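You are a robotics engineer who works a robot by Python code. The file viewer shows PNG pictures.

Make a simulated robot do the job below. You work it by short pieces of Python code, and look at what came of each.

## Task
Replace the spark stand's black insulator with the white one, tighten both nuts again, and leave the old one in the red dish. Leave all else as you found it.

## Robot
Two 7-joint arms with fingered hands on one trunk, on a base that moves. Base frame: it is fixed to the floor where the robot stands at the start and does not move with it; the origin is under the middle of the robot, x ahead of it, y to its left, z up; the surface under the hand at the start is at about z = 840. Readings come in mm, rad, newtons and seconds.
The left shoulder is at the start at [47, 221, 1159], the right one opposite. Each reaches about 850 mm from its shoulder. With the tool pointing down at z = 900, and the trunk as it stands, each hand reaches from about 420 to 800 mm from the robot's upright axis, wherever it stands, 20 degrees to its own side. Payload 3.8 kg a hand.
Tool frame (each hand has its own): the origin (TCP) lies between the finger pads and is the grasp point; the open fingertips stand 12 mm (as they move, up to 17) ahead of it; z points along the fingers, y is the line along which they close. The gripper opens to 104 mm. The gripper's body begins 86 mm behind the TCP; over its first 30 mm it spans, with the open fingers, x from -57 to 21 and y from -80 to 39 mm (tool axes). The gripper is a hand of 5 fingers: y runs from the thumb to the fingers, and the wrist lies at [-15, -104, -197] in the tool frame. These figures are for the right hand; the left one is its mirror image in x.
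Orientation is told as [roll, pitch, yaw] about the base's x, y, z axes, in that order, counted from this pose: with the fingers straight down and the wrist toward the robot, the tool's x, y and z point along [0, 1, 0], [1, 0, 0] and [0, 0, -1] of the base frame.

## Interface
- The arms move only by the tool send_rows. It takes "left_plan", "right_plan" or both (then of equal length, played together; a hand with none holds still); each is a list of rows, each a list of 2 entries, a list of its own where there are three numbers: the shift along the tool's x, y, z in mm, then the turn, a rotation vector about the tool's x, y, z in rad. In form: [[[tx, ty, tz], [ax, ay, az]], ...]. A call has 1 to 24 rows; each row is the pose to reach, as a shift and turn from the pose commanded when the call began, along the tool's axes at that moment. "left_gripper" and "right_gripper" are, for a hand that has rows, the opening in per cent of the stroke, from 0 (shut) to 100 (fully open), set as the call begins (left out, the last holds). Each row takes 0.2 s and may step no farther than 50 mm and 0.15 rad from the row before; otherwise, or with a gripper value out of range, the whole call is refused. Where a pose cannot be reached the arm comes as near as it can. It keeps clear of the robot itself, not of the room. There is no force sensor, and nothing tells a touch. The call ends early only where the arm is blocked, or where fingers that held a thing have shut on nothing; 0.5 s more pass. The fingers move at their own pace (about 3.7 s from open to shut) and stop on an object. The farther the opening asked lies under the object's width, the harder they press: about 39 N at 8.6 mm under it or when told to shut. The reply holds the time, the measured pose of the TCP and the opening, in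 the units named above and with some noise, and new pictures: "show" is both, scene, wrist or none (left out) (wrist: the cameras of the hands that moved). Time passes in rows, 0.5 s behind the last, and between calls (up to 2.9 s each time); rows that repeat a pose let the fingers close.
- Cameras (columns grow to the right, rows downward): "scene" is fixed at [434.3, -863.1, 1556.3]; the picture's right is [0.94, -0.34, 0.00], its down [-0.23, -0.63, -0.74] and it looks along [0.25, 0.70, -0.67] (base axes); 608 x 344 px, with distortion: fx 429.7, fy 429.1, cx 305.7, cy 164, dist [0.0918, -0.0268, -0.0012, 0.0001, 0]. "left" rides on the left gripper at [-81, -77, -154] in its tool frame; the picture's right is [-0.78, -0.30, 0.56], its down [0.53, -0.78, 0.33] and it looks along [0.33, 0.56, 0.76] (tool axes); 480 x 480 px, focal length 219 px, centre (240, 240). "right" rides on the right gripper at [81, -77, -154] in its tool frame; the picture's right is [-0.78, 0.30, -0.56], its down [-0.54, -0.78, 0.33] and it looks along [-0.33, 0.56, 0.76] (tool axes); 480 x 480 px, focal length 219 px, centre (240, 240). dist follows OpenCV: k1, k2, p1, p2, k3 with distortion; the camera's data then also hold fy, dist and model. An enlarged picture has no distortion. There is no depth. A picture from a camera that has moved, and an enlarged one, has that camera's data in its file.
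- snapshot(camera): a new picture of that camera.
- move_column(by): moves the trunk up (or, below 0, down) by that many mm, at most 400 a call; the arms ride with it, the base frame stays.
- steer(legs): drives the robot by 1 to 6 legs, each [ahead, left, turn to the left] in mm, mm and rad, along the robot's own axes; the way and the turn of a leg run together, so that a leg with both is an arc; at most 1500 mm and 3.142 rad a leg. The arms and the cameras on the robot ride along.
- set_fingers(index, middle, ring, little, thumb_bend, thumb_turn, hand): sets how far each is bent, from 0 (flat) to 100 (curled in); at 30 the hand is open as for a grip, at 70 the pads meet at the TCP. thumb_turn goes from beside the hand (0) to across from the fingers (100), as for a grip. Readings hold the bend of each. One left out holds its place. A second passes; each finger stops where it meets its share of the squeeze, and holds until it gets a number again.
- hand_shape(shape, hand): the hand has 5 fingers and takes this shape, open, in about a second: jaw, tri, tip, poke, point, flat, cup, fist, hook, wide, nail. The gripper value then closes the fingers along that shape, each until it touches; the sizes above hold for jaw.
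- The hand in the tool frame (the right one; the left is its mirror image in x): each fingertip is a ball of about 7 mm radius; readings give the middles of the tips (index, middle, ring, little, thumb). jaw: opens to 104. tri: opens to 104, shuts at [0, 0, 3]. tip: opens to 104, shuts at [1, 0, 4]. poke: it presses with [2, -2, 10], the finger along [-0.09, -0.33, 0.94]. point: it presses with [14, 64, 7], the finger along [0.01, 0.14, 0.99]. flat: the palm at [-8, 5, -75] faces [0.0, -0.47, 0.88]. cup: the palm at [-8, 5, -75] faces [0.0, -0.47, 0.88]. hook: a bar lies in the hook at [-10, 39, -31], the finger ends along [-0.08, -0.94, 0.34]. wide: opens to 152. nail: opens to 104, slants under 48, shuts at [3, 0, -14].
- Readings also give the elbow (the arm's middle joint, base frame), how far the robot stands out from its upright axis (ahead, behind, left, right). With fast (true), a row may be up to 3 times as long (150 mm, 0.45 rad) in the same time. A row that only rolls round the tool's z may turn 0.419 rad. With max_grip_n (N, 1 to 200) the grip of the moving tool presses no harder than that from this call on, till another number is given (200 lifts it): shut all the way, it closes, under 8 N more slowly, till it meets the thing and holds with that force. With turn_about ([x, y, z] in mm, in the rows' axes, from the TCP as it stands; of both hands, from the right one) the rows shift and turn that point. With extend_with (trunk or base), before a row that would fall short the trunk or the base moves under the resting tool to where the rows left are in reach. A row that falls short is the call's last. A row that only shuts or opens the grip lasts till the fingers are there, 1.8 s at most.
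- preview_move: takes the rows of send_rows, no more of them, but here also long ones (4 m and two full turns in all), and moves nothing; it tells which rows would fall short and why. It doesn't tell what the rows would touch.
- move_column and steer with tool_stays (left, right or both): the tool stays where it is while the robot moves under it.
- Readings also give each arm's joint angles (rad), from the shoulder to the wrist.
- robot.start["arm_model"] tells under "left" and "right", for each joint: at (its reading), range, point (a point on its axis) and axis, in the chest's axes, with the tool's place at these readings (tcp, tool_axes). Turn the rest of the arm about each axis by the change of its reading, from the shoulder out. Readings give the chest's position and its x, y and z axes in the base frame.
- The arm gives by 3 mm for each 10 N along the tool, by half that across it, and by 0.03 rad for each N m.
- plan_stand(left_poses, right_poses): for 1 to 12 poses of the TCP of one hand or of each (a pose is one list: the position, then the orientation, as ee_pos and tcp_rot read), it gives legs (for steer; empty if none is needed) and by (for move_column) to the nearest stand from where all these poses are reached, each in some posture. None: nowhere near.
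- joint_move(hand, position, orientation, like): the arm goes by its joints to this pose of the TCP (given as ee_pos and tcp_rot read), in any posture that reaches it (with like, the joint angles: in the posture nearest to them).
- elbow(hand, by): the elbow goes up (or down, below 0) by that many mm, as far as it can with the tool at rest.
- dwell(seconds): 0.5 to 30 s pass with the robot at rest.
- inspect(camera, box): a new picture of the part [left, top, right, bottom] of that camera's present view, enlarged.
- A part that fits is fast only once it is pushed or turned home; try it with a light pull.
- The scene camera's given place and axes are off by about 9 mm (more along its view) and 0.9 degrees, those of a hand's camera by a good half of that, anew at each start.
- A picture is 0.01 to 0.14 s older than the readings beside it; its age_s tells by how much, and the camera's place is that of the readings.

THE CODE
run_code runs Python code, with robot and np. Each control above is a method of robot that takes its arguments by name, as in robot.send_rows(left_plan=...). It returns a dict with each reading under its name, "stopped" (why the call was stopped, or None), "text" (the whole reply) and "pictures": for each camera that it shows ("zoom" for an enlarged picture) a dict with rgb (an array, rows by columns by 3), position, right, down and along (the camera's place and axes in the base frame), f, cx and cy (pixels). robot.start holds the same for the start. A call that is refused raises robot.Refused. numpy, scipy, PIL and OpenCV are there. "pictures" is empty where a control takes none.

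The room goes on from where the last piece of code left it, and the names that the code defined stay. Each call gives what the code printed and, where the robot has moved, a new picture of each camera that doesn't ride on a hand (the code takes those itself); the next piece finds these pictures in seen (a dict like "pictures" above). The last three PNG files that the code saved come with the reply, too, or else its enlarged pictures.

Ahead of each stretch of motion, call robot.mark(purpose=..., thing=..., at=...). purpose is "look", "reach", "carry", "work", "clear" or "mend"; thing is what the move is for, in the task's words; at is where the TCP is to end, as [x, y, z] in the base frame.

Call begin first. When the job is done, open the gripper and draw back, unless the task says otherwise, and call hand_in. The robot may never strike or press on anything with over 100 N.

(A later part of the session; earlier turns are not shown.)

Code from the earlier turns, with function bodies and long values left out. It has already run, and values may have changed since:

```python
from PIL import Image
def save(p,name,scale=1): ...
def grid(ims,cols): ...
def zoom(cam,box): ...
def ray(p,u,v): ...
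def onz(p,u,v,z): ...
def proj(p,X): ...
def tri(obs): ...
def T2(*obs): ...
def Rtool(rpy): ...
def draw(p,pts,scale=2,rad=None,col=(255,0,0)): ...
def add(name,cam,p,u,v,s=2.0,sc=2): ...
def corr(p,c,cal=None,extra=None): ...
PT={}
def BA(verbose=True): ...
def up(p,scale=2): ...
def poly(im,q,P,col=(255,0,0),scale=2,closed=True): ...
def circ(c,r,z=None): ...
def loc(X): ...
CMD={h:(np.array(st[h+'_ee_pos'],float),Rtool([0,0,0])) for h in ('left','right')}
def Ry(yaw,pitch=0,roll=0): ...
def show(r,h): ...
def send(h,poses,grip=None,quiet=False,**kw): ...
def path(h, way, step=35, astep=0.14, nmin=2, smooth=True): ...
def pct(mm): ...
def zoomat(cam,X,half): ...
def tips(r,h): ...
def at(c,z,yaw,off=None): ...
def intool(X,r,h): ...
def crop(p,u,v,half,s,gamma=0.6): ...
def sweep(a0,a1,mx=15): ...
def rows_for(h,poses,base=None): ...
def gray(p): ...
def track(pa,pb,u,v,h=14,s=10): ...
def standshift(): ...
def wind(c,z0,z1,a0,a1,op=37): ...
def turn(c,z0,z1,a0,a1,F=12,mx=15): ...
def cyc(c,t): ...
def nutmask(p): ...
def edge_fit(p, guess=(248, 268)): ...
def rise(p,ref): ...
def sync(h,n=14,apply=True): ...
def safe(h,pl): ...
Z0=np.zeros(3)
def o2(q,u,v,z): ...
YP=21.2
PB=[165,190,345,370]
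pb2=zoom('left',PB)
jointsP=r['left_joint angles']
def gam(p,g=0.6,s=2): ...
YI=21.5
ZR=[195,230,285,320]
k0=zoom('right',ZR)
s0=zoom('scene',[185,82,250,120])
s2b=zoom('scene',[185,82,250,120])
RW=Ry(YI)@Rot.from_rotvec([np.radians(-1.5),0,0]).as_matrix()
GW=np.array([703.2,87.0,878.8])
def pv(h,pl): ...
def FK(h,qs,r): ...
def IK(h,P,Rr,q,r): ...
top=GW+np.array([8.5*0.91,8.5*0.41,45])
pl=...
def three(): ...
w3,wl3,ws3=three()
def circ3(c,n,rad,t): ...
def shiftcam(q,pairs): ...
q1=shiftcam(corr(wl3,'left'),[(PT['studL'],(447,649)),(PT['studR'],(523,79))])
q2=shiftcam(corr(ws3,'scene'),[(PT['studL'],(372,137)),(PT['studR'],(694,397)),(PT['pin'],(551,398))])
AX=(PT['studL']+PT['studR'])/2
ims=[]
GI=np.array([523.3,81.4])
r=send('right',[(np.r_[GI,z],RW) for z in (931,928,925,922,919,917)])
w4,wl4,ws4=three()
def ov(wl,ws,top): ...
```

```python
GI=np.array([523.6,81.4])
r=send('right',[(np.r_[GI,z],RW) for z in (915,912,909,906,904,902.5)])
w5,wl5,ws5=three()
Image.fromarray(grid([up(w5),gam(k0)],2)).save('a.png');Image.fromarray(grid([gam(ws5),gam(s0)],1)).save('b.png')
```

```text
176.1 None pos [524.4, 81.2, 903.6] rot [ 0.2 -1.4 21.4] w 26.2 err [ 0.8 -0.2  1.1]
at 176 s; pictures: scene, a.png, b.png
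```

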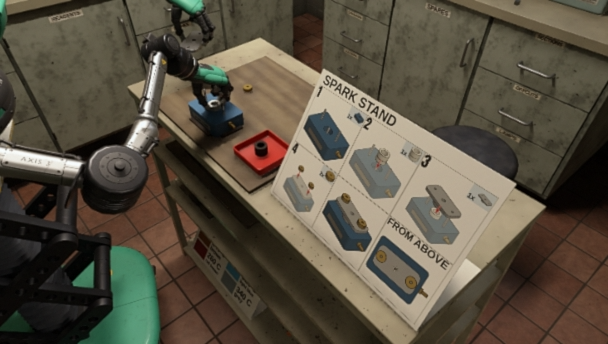

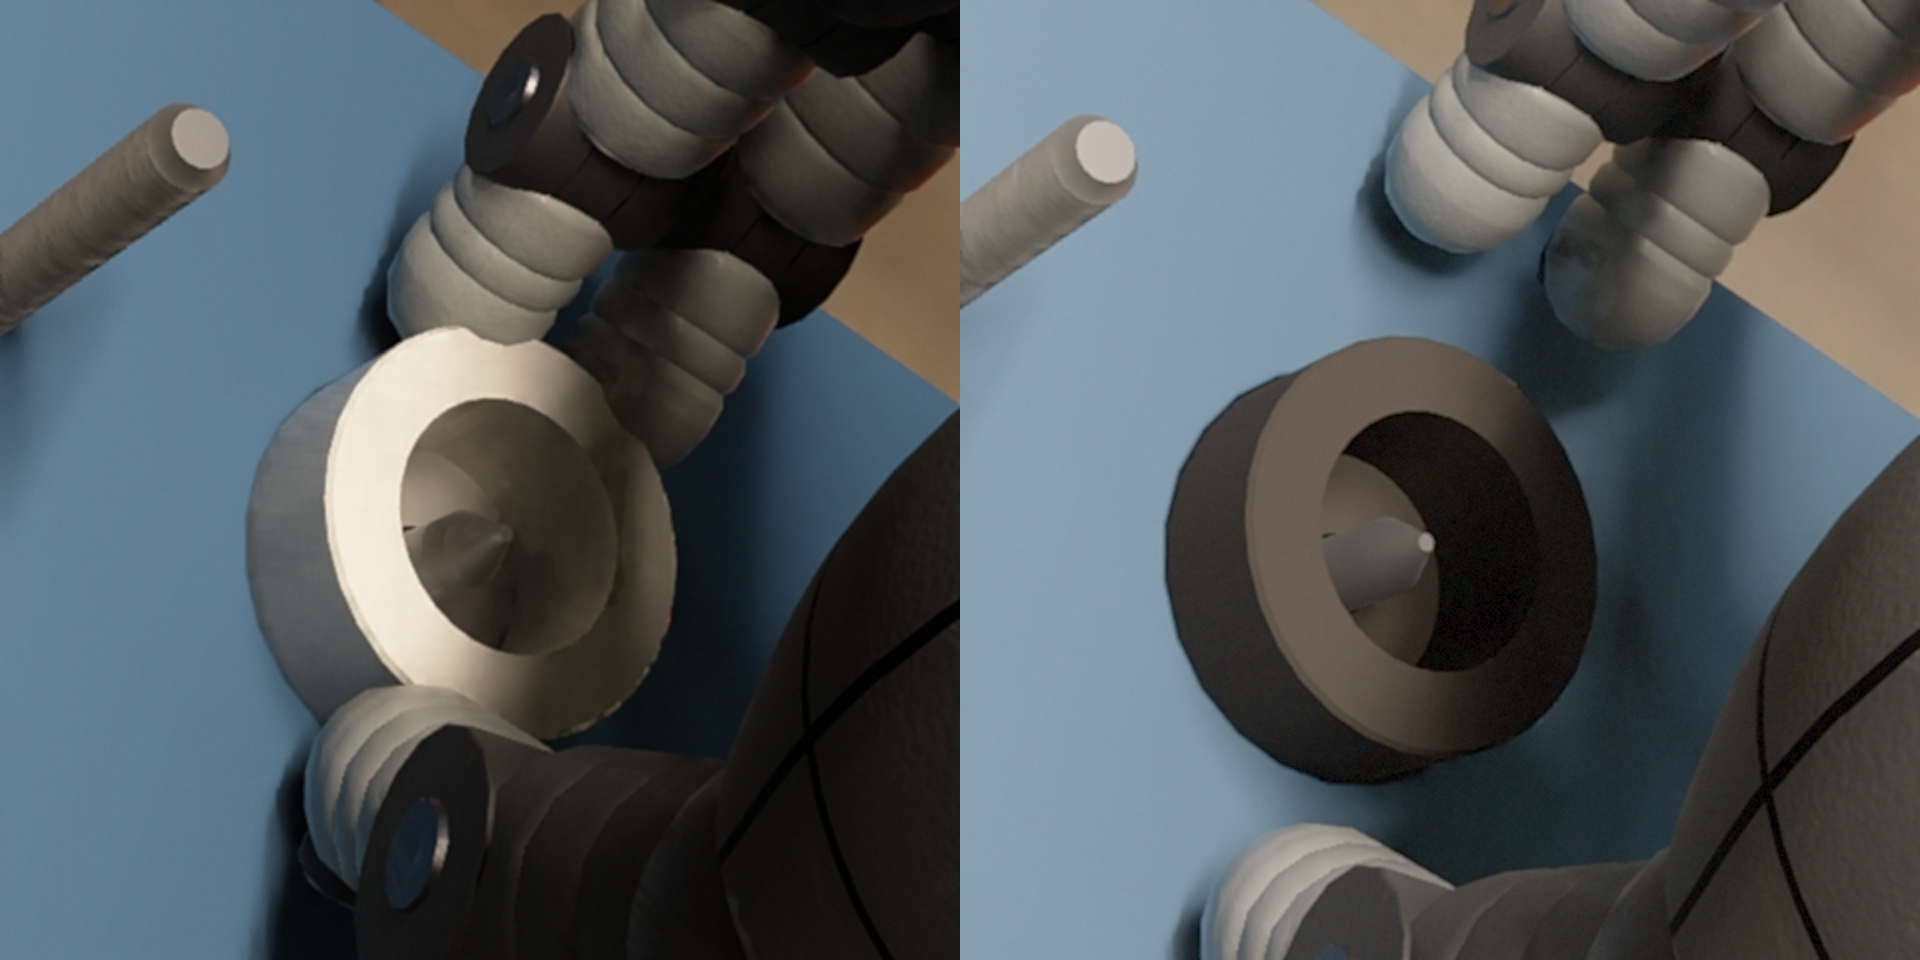

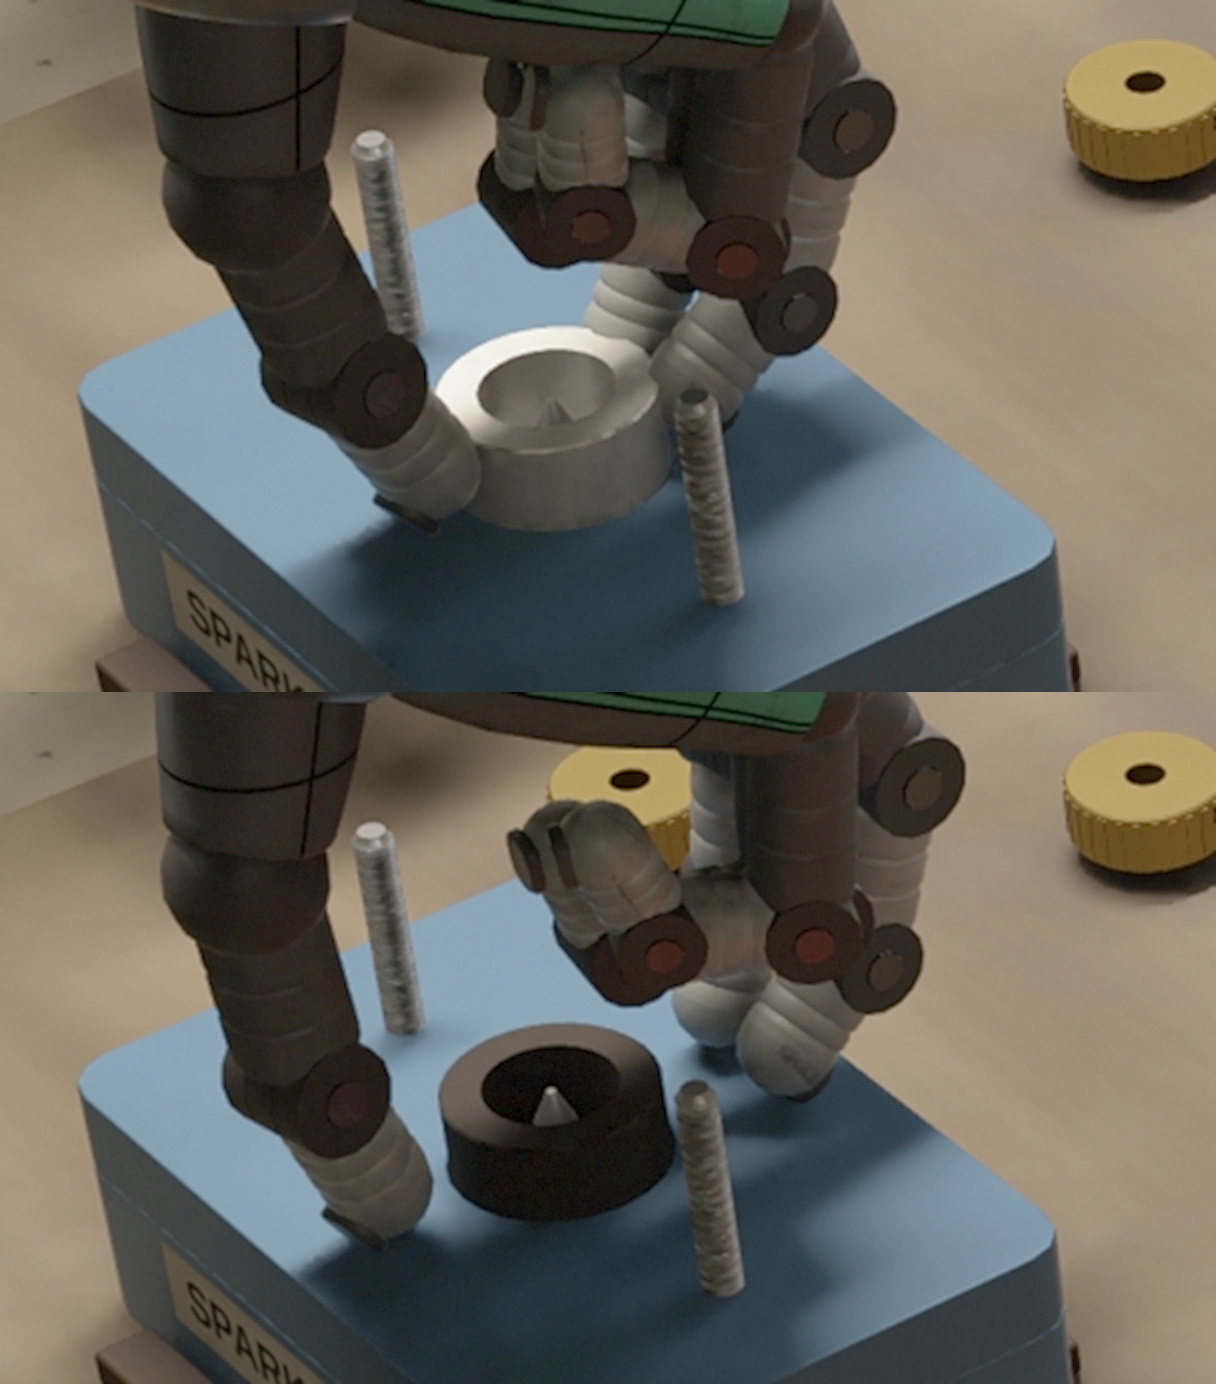

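```python
robot.mark(purpose='clear',thing='white insulator',at=[430.,-200.,1040.])
r=send('right',[CMD['right']],grip=pct(48))
w6,wl6,ws6=three()
Image.fromarray(grid([crop(ws6,278,215,75,6,0.7),crop(s0,278,215,75,6,0.5)],2)).save('a.png');Image.fromarray(grid([up(w6),up(wl6)],2)).save('b.png')
```

```text
177.9 None pos [524.1, 80.9, 903.8] rot [ 0.2 -1.3 21.4] w 52.4 err [ 0.5 -0.5  1.3]
at 178 s; pictures: scene, a.png, b.png
```

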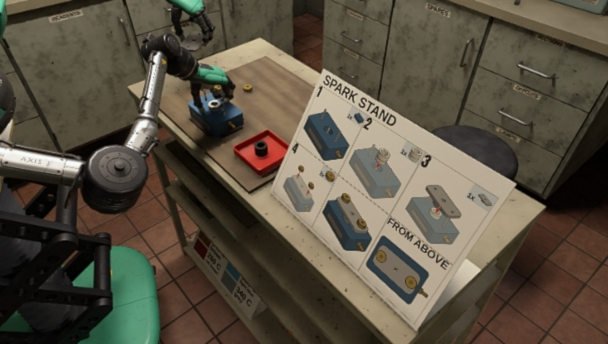

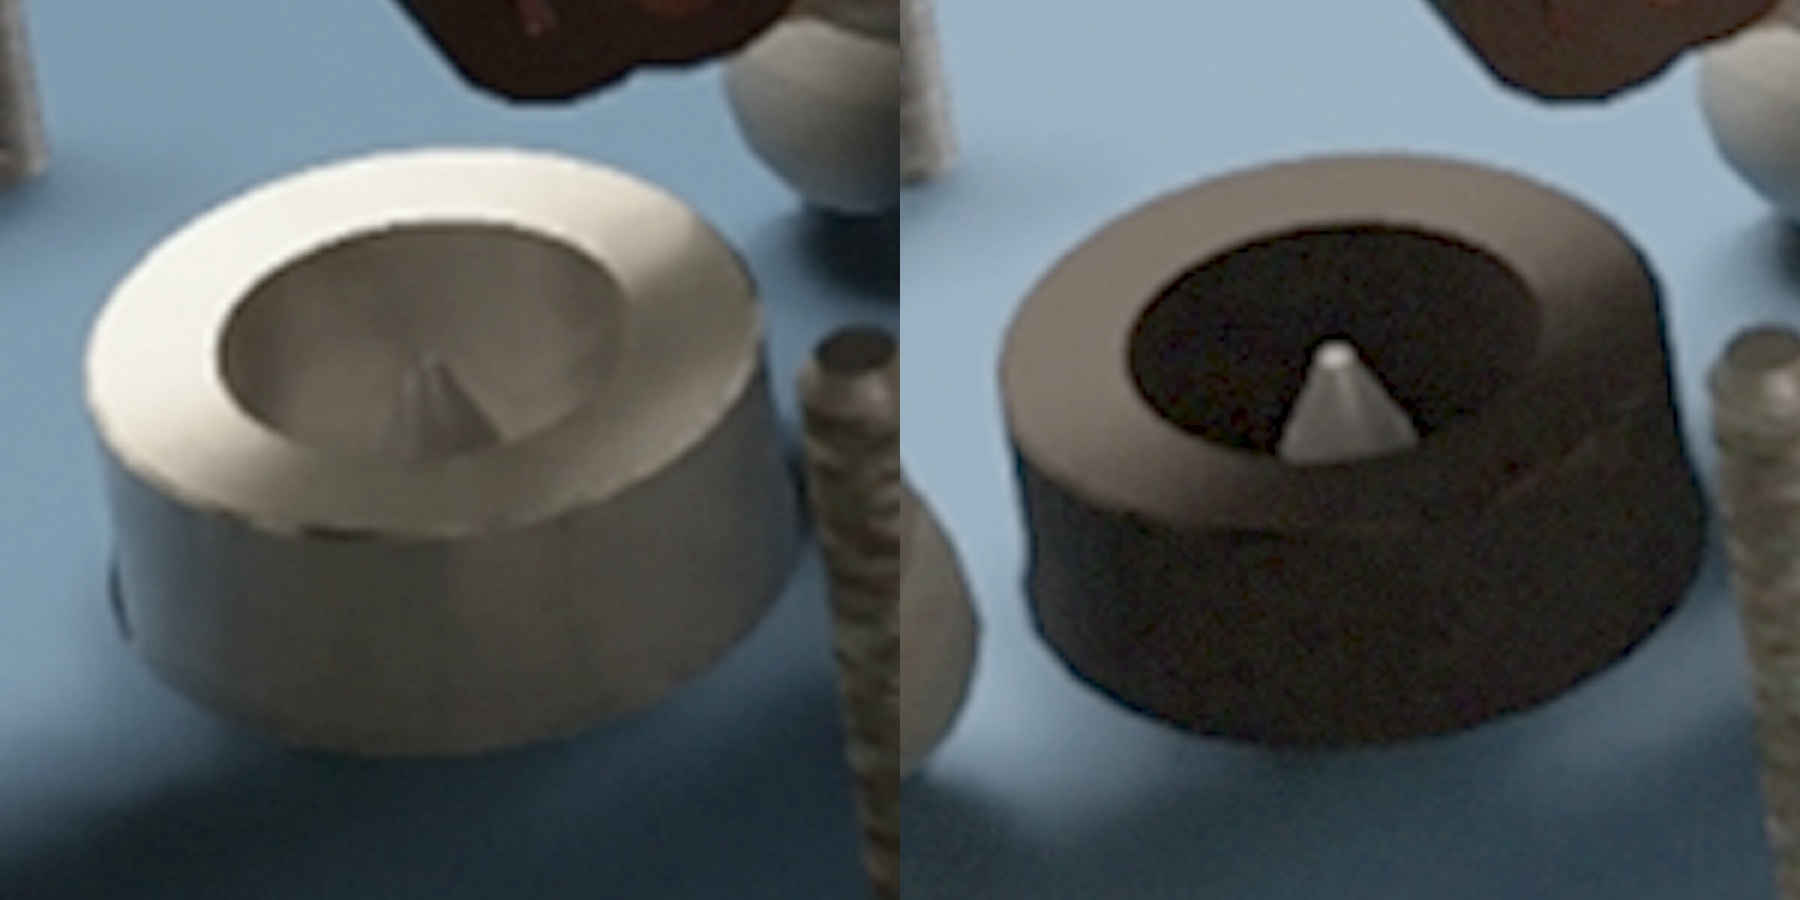

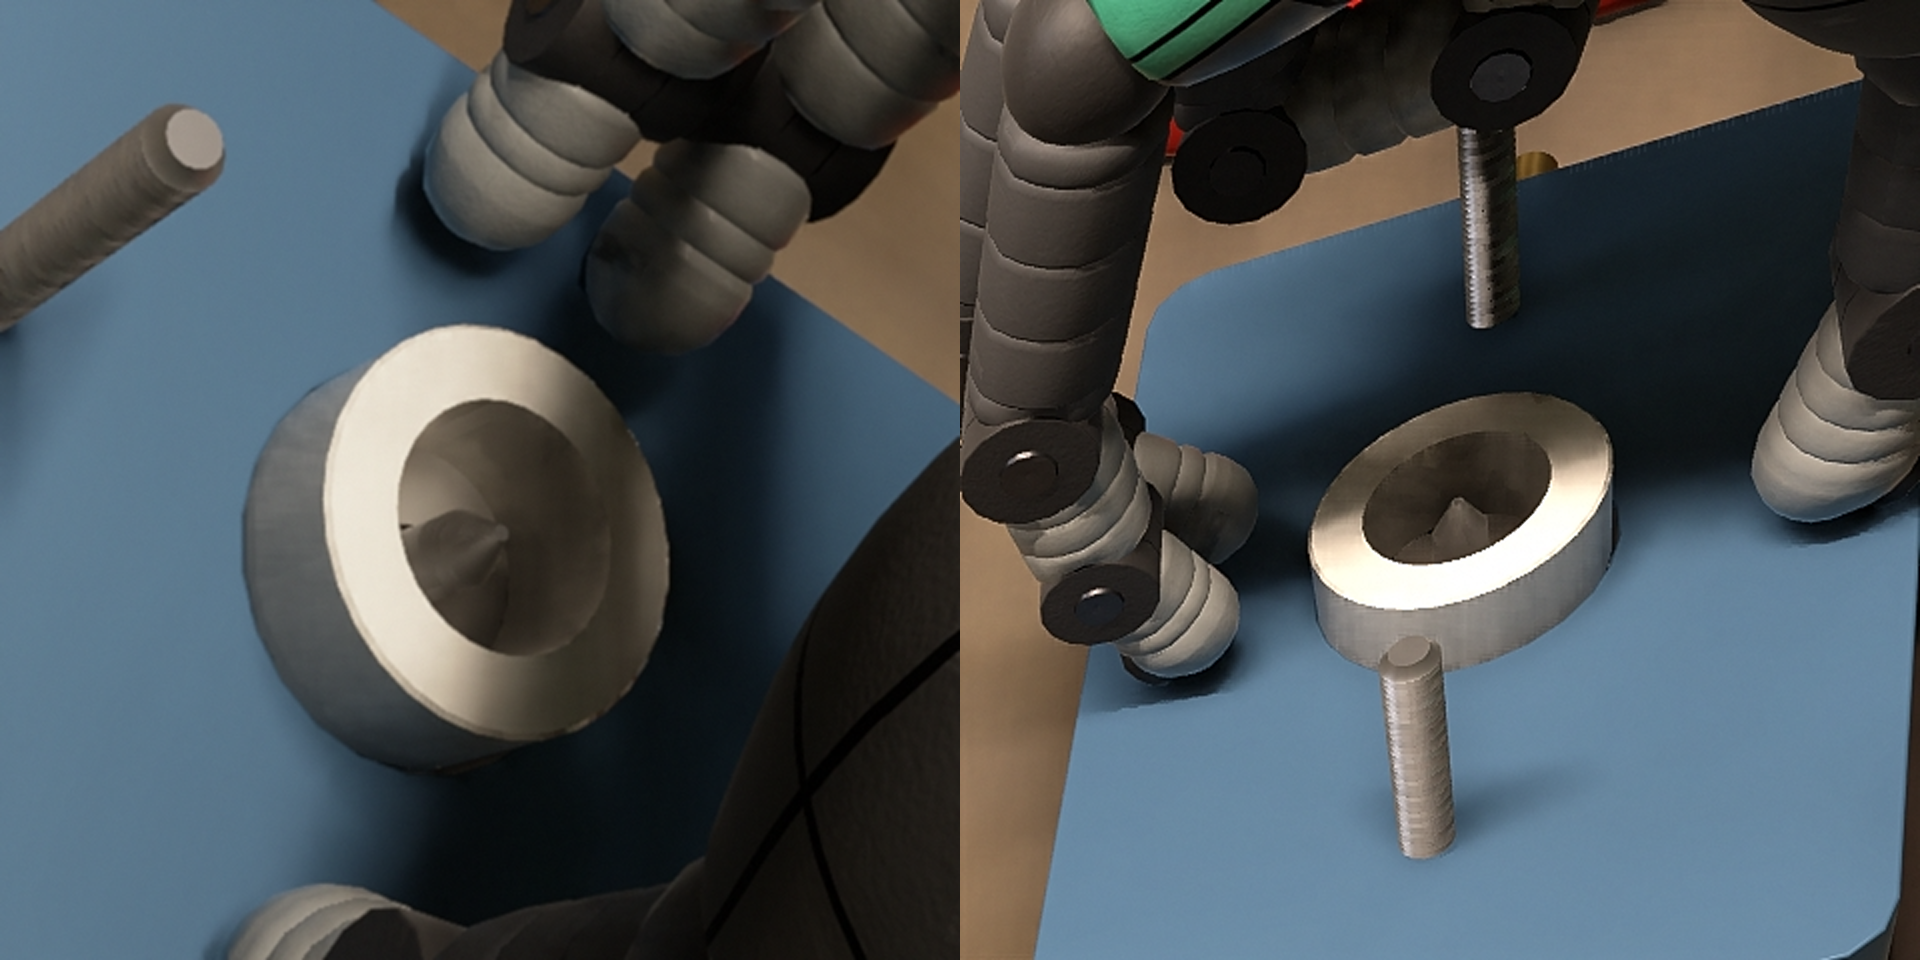

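```python
qsc=corr(seen['scene'],'scene')
RP=np.array([400.,-135,925]);RR=Ry(35)
for t in ([0,35,5],[0,45,-60],[0,30,-100],[-15,-104,-197],[81,-77,-154]): print(proj(qsc,RP+RR@np.array(t)).round())
pl=path('right',[(np.r_[GI,935],RW),([516,72,955],Ry(YI)),([450,-45,955],Ry(30)),(RP,RR)],step=35)
r=send('right',safe('right',pl));print(r['right_joint angles'])
sv0=zoom('scene',[185,82,250,120]);rv0=zoomat('right',[524,81,915],40)
robot.mark(purpose='carry',thing='top plate',at=[524.3,81.,913.])
PC2=np.array([524.2,81.0,0])
pl=path('left',[at([524,100],973,YP-4,Z0),at(PC2,958,YP,Z0),at(PC2,943,YP,Z0)],step=26)+[at(PC2,938.3,YP,Z0)]
r=send('left',safe('left',pl));print(r['left_joint angles'],jointsP)
pb4=zoom('left',PB);sv1=zoom('scene',[185,82,250,120]);rv1=zoomat('right',[524,81,915],40)
Image.fromarray(grid([up(pb4),up(pb2)],2)).save('a.png');Image.fromarray(grid([gam(sv0,0.8),gam(sv1,0.7)],1)).save('b.png');Image.fromarray(grid([up(rv0),gam(rv1,0.7)],2)).save('c.png')
```

```text
[188. 155.]
[186. 130.]
[177. 118.]
[112. 114.]
[ 99. 107.]
180.4 None pos [399.1, -136.0, 926.5] rot [ 0.1 -0.1 35. ] w 48.9 err [-0.9 -1.   1.5]
[0.883, 1.199, -0.859, 2.421, 1.026, -1.157, 0.536]
183.2 None pos [525.1, 81.9, 936.7] rot [ 0.2  0.  21. ] w 46.0 err [ 0.9  0.9 -1.6]
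[2.101, 0.511, -2.072, 1.902, 1.152, -1.302, 1.843] [2.066, 0.517, -2.04, 1.894, 1.133, -1.328, 1.834]
at 183 s; pictures: scene, a.png, b.png, c.png
```

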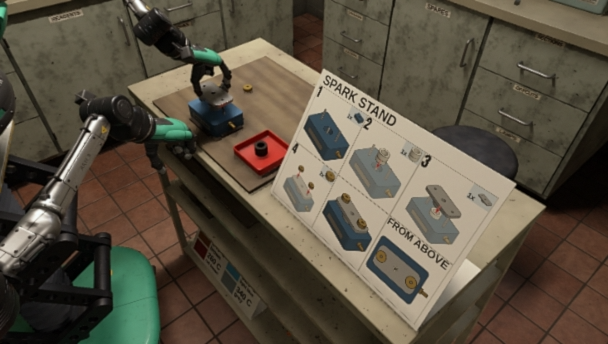

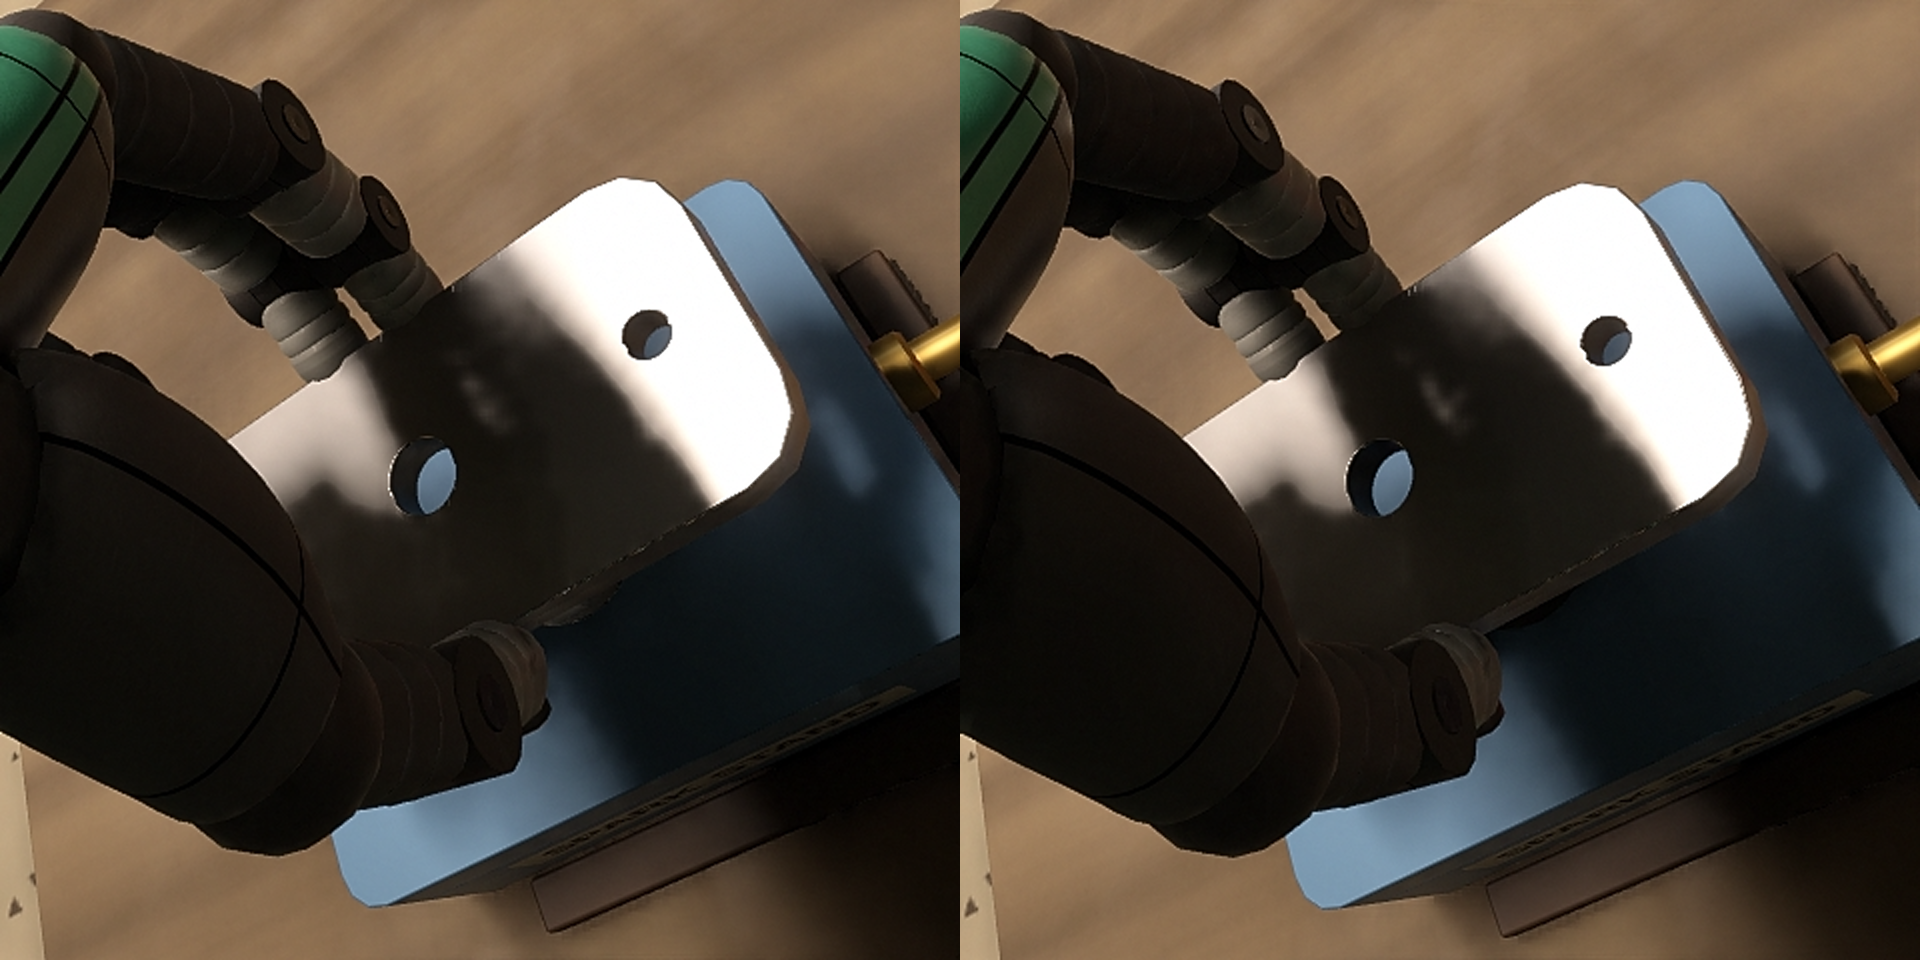

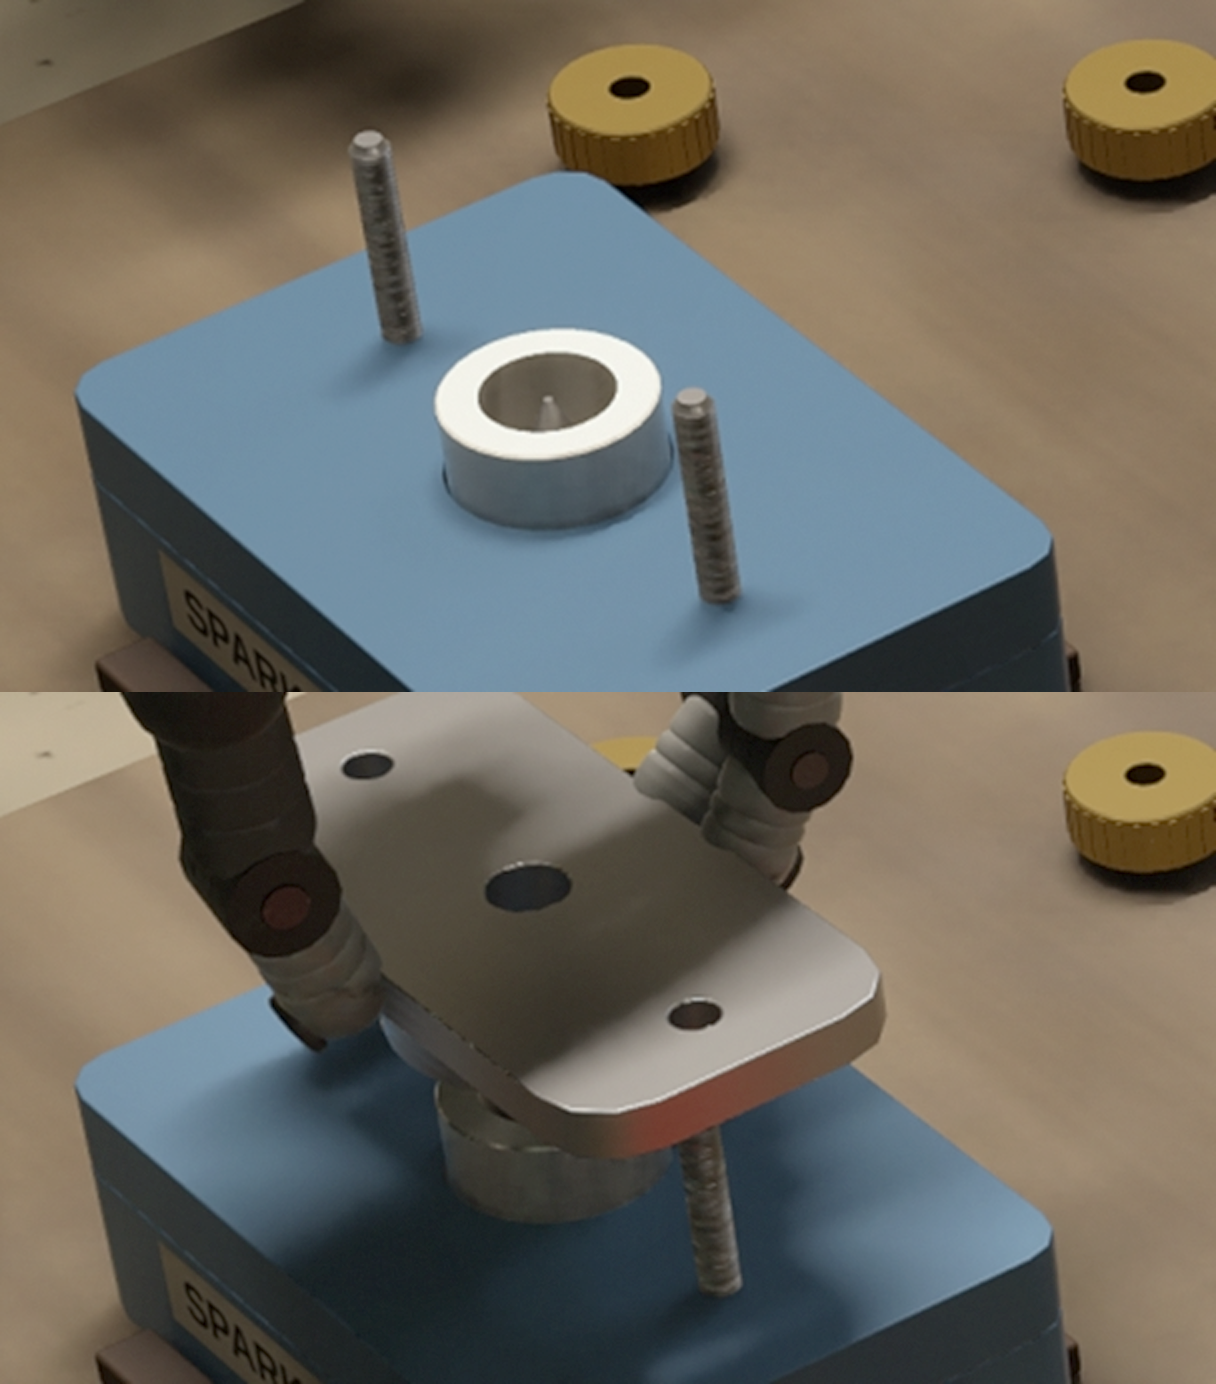

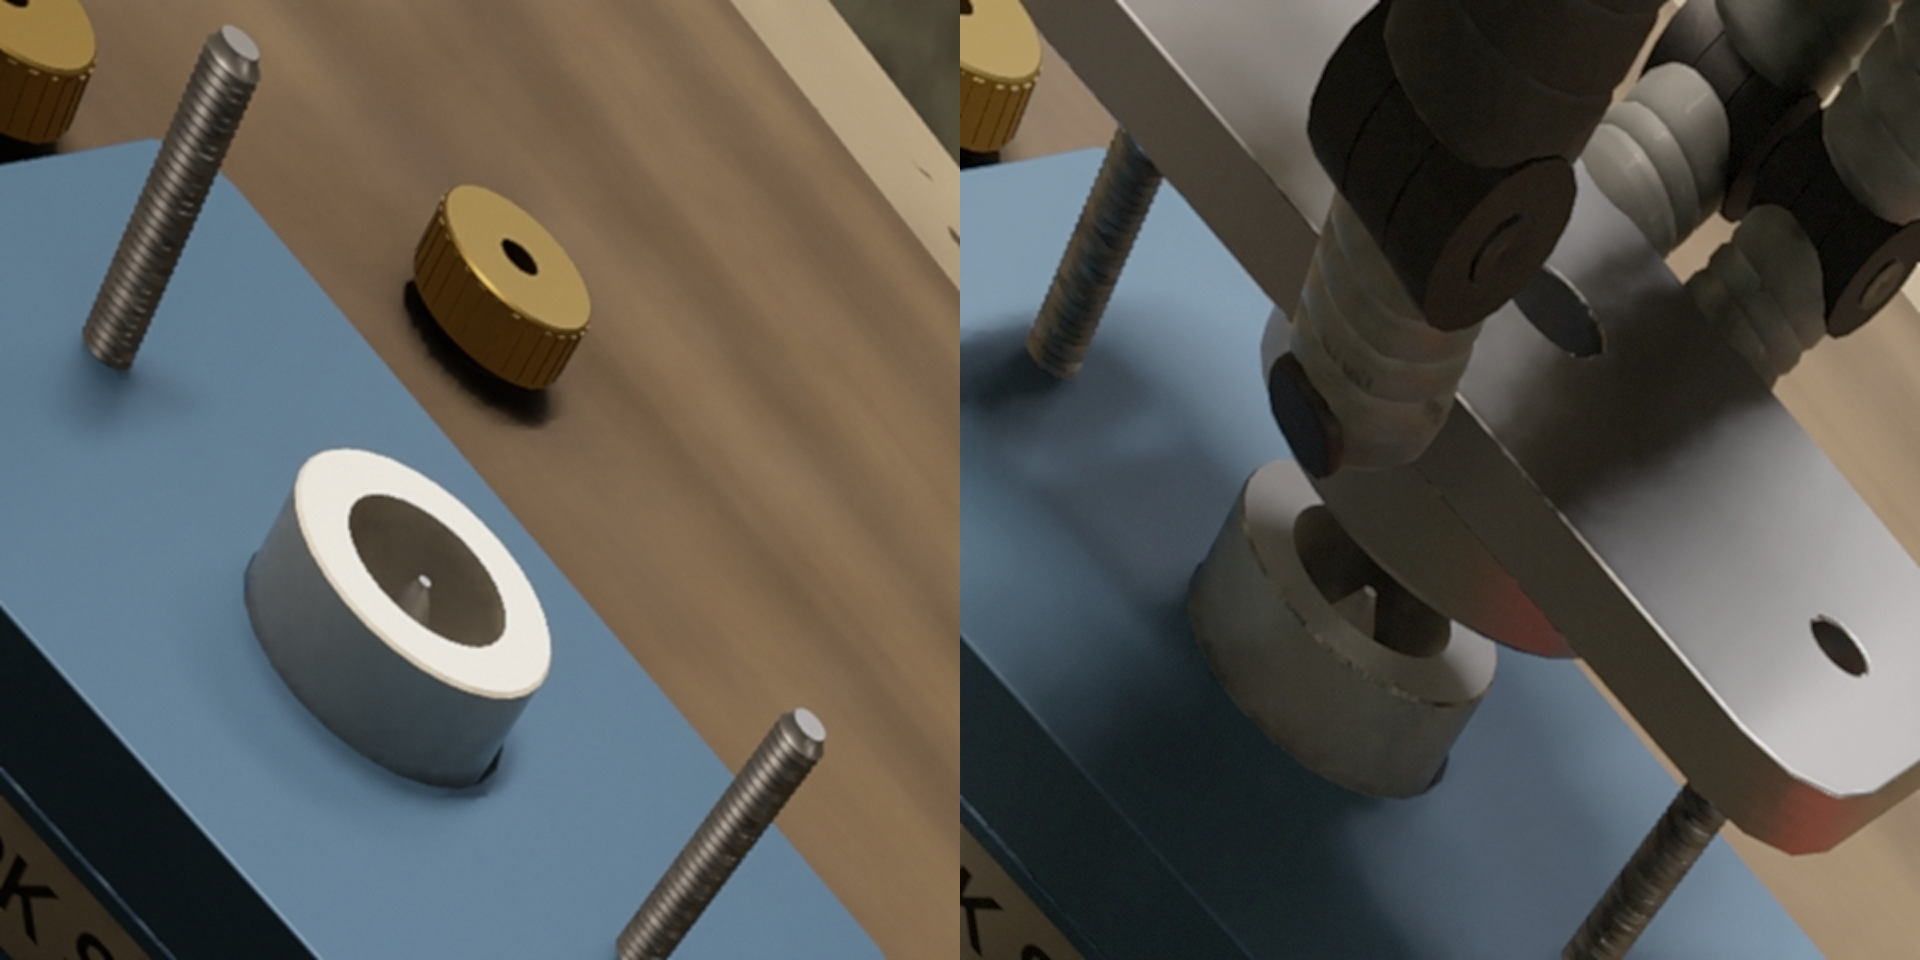

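```python
qs=corr(sv0,'scene');qr0=corr(rv0,'right')
SL=o2(qs,368,138,926.3)-o2(qs,372,137,926.3)+PT['studL'];SR=o2(qs,692,397,926.3)-o2(qs,694,397,926.3)+PT['studR'];PIN=np.r_[((SL+SR)/2)[:2],903.6]
print(SL,SR)
qs_=shiftcam(qs,[(SL,(368,138)),(SR,(692,397)),(PIN,(548,398))])
qr_=shiftcam(qr0,[(SL,(238,46)),(SR,(810,725)),(PIN,(424,581))])
d,c=track(rv0,rv1,54,172,18,16);print(d*2,c)
qr1=dict(qr_);qr1['cx']+=d[0];qr1['cy']+=d[1]
hR=T2((qs_,695,322),(qr1,880,646));print('hole R',hR,'studR',T2((qs_,692,397),(qr_,810,725)))
z=hR[0][2]
hL=o2(qs_,368,73,z);hC=o2(qs_,528,194,z);print('L',hL,'C',hC,np.linalg.norm(hL-hR[0]),'studL',o2(qs_,368,138,926.3))
im=gam(rv1,0.7)
for X,rad in ((hR[0],3.7),(hL,3.7),(hC,6.1)): poly(im,qr1,circ(X,rad))
u=(hL-hR[0]);u/=np.linalg.norm(u);v=np.array([u[1],-u[0],0]);cc=(hL+hR[0])/2
box=np.array([cc+a*55.5*u+b*26.5*v for a,b in ((1,1),(1,-1),(-1,-1),(-1,1))])
poly(im,qr1,box,(0,255,0));Image.fromarray(im).save('a.png')
im=gam(sv1,0.7);poly(im,qs_,box,(0,255,0));Image.fromarray(im).save('b.png')
```

```text
[508.09931168 120.15667535 926.30164489] [539.36005449  42.3209313  926.2350113 ]
shift [-0.5 -0. ] [array([ 0.7, -1.7]), array([-0.4,  1.2]), array([-0.3,  0.4])]
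shift [-2.6 16.9] [array([0.8, 3. ]), array([ 0.1, -2.1]), array([-0.9, -0.9])]
[  1.5 -32. ] 0.6654624938964844
hole R (array([541.1,  41.3, 936.5]), array([1.9, 1.9])) studR (array([539.4,  42.4, 926.2]), array([0.2, 0.2]))
L [509.98735261 121.21609155 936.5       ] C [525.78381835  83.16827173 936.5       ] 85.75883929114583 studL [508.3168087 120.5166661 926.3      ]
at 183 s; pictures: a.png, b.png
```

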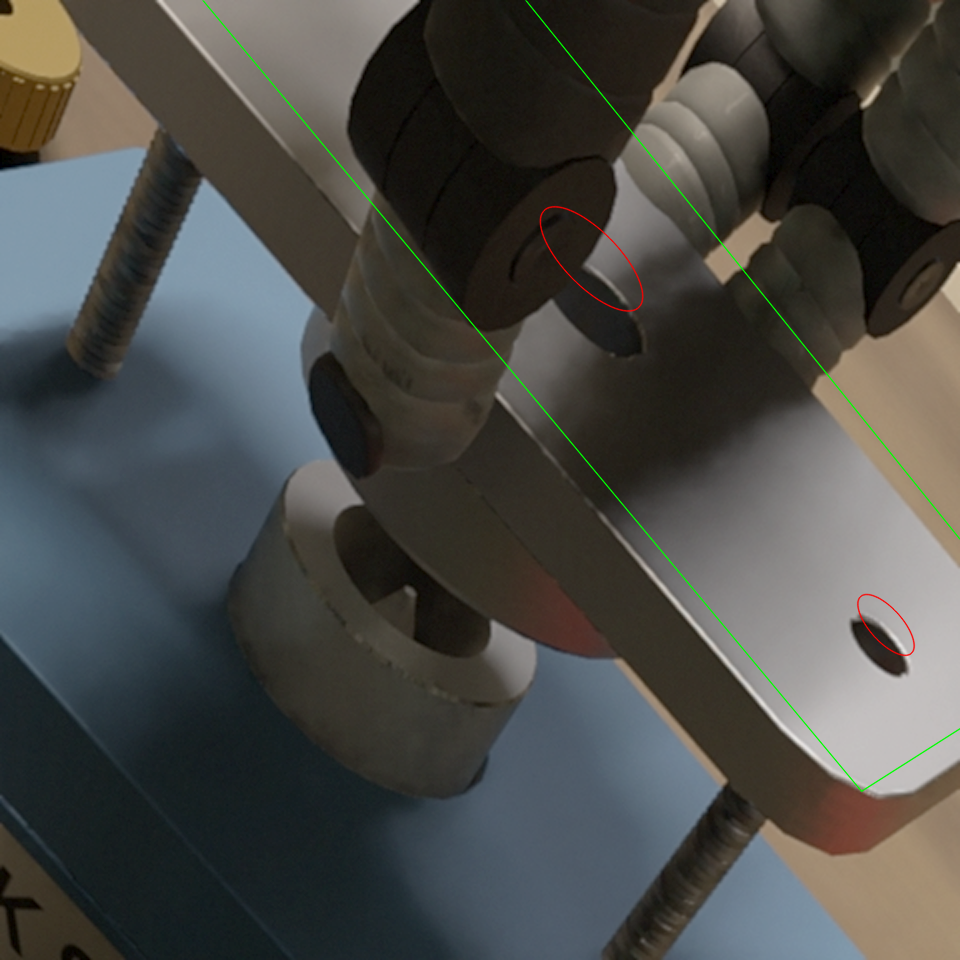

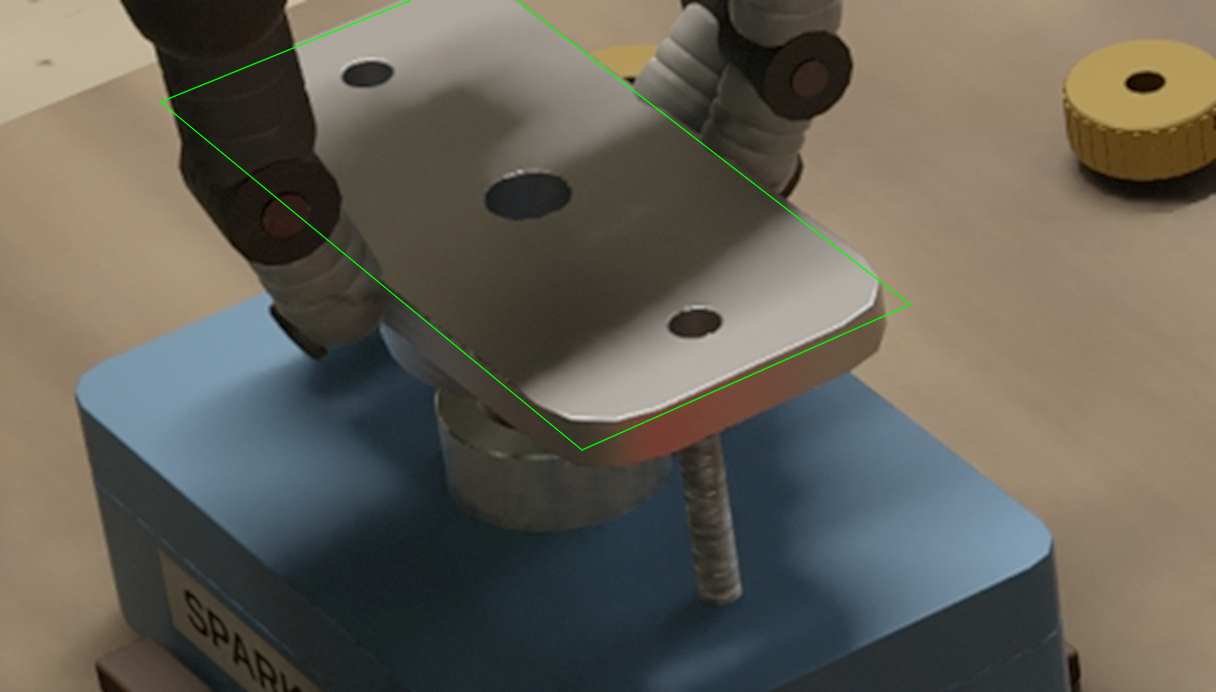

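```python
qr1=dict(qr_);qr1['cx']+=-15/2;qr1['cy']+=10/2
hR=T2((qs_,695,322),(qr1,880,646));print('hole R',hR,'studR',T2((qs_,692,397),(qr_,810,725)),'studL',T2((qs_,368,138),(qr_,238,46)))
z=hR[0][2]
hL=o2(qs_,368,73,z);hC=o2(qs_,528,194,z);print('L',hL,'C',hC,np.linalg.norm(hL-hR[0]))
im=gam(rv1,0.7)
for X,rad in ((hR[0],3.7),(hL,3.7),(hC,6.1)): poly(im,qr1,circ(X,rad))
u=(hL-hR[0]);u/=np.linalg.norm(u);v=np.array([u[1],-u[0],0]);cc=(hL+hR[0])/2
box=np.array([cc+a*55.5*u+b*26.5*v for a,b in ((1,1),(1,-1),(-1,-1),(-1,1))])
poly(im,qr1,box,(0,255,0));Image.fromarray(im).save('a.png')
im=gam(sv1,0.7);poly(im,qs_,box,(0,255,0));Image.fromarray(im).save('b.png')
```

```text
hole R (array([541.2,  41.8, 938.5]), array([0.1, 0.1])) studR (array([539.4,  42.4, 926.2]), array([0.2, 0.2])) studL (array([508.3, 120.2, 926.2]), array([0.2, 0.2]))
L [509.73084194 118.02864057 938.5       ] C [525.47636522  80.10352222 938.5       ] 82.46886414020756
at 183 s; pictures: a.png, b.png
```

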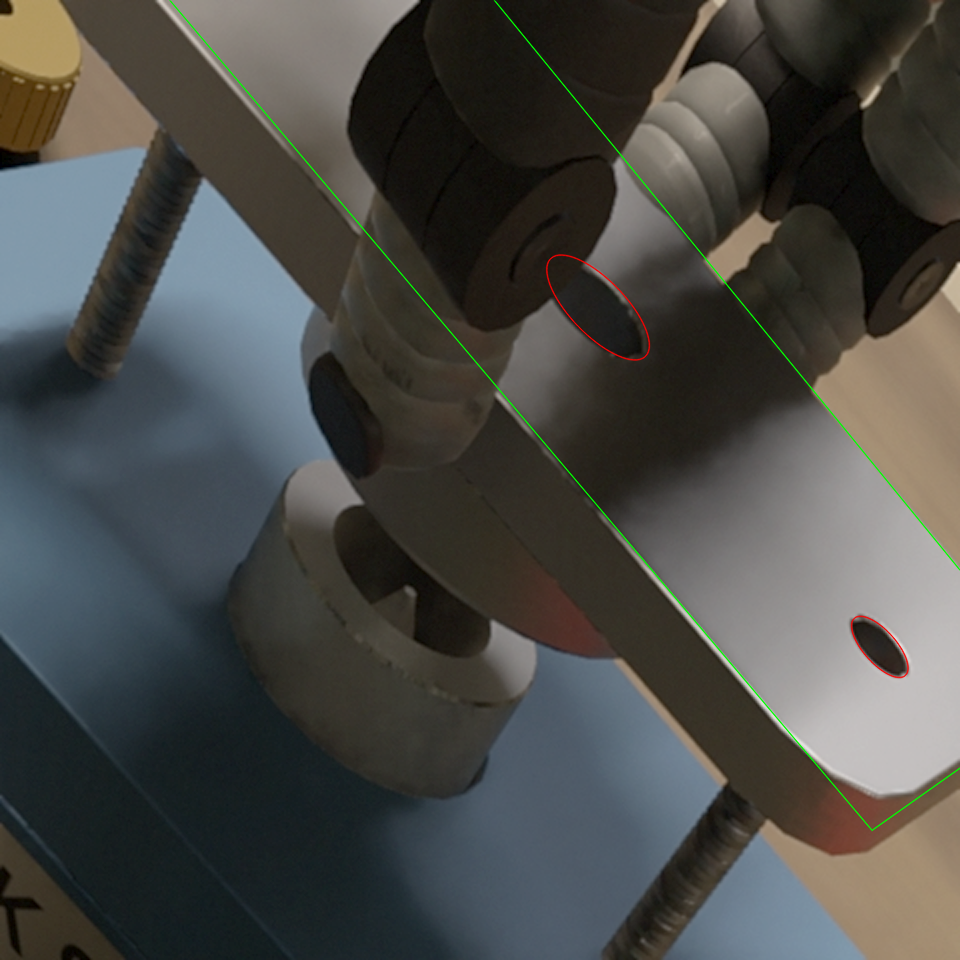

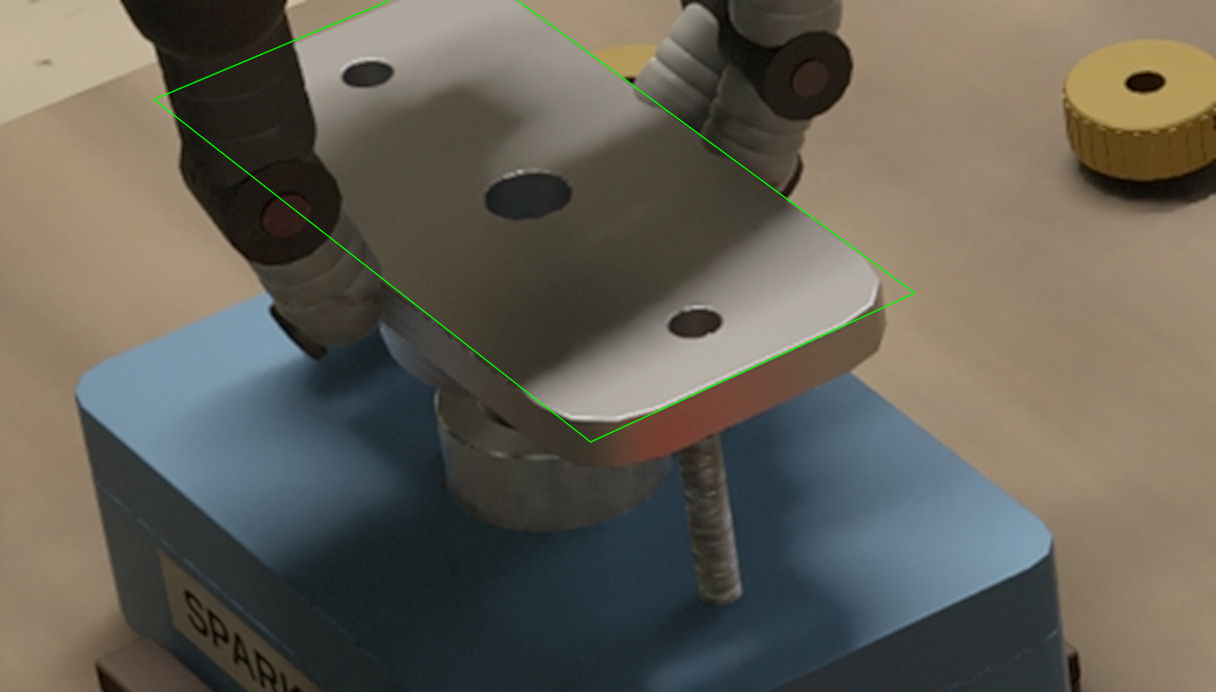

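```python
PC2=PC2+[-1.7,0.7,0]
r=send('left',[at(PC2,937,YP,Z0),at(PC2,935.5,YP,Z0)])
RB=None
def rzoom():
    return zoomat('right',[524,81,915],40)
sv2=zoom('scene',[185,82,250,120]);rv2=rzoom()
im=gam(sv2,0.7)
for X,z in ((SL+[0.2,0,0],934.8),(SR,935.7)): poly(im,qs_,circ(X,3.7,z))
Image.fromarray(im).save('a.png');Image.fromarray(gam(rv2,0.7)).save('b.png')
```

```text
184.5 None pos [522.7, 82.9, 935.6] rot [ 0.2  0.  21. ] w 45.9 err [0.2 1.2 0.1]
at 185 s; pictures: scene, a.png, b.png
```

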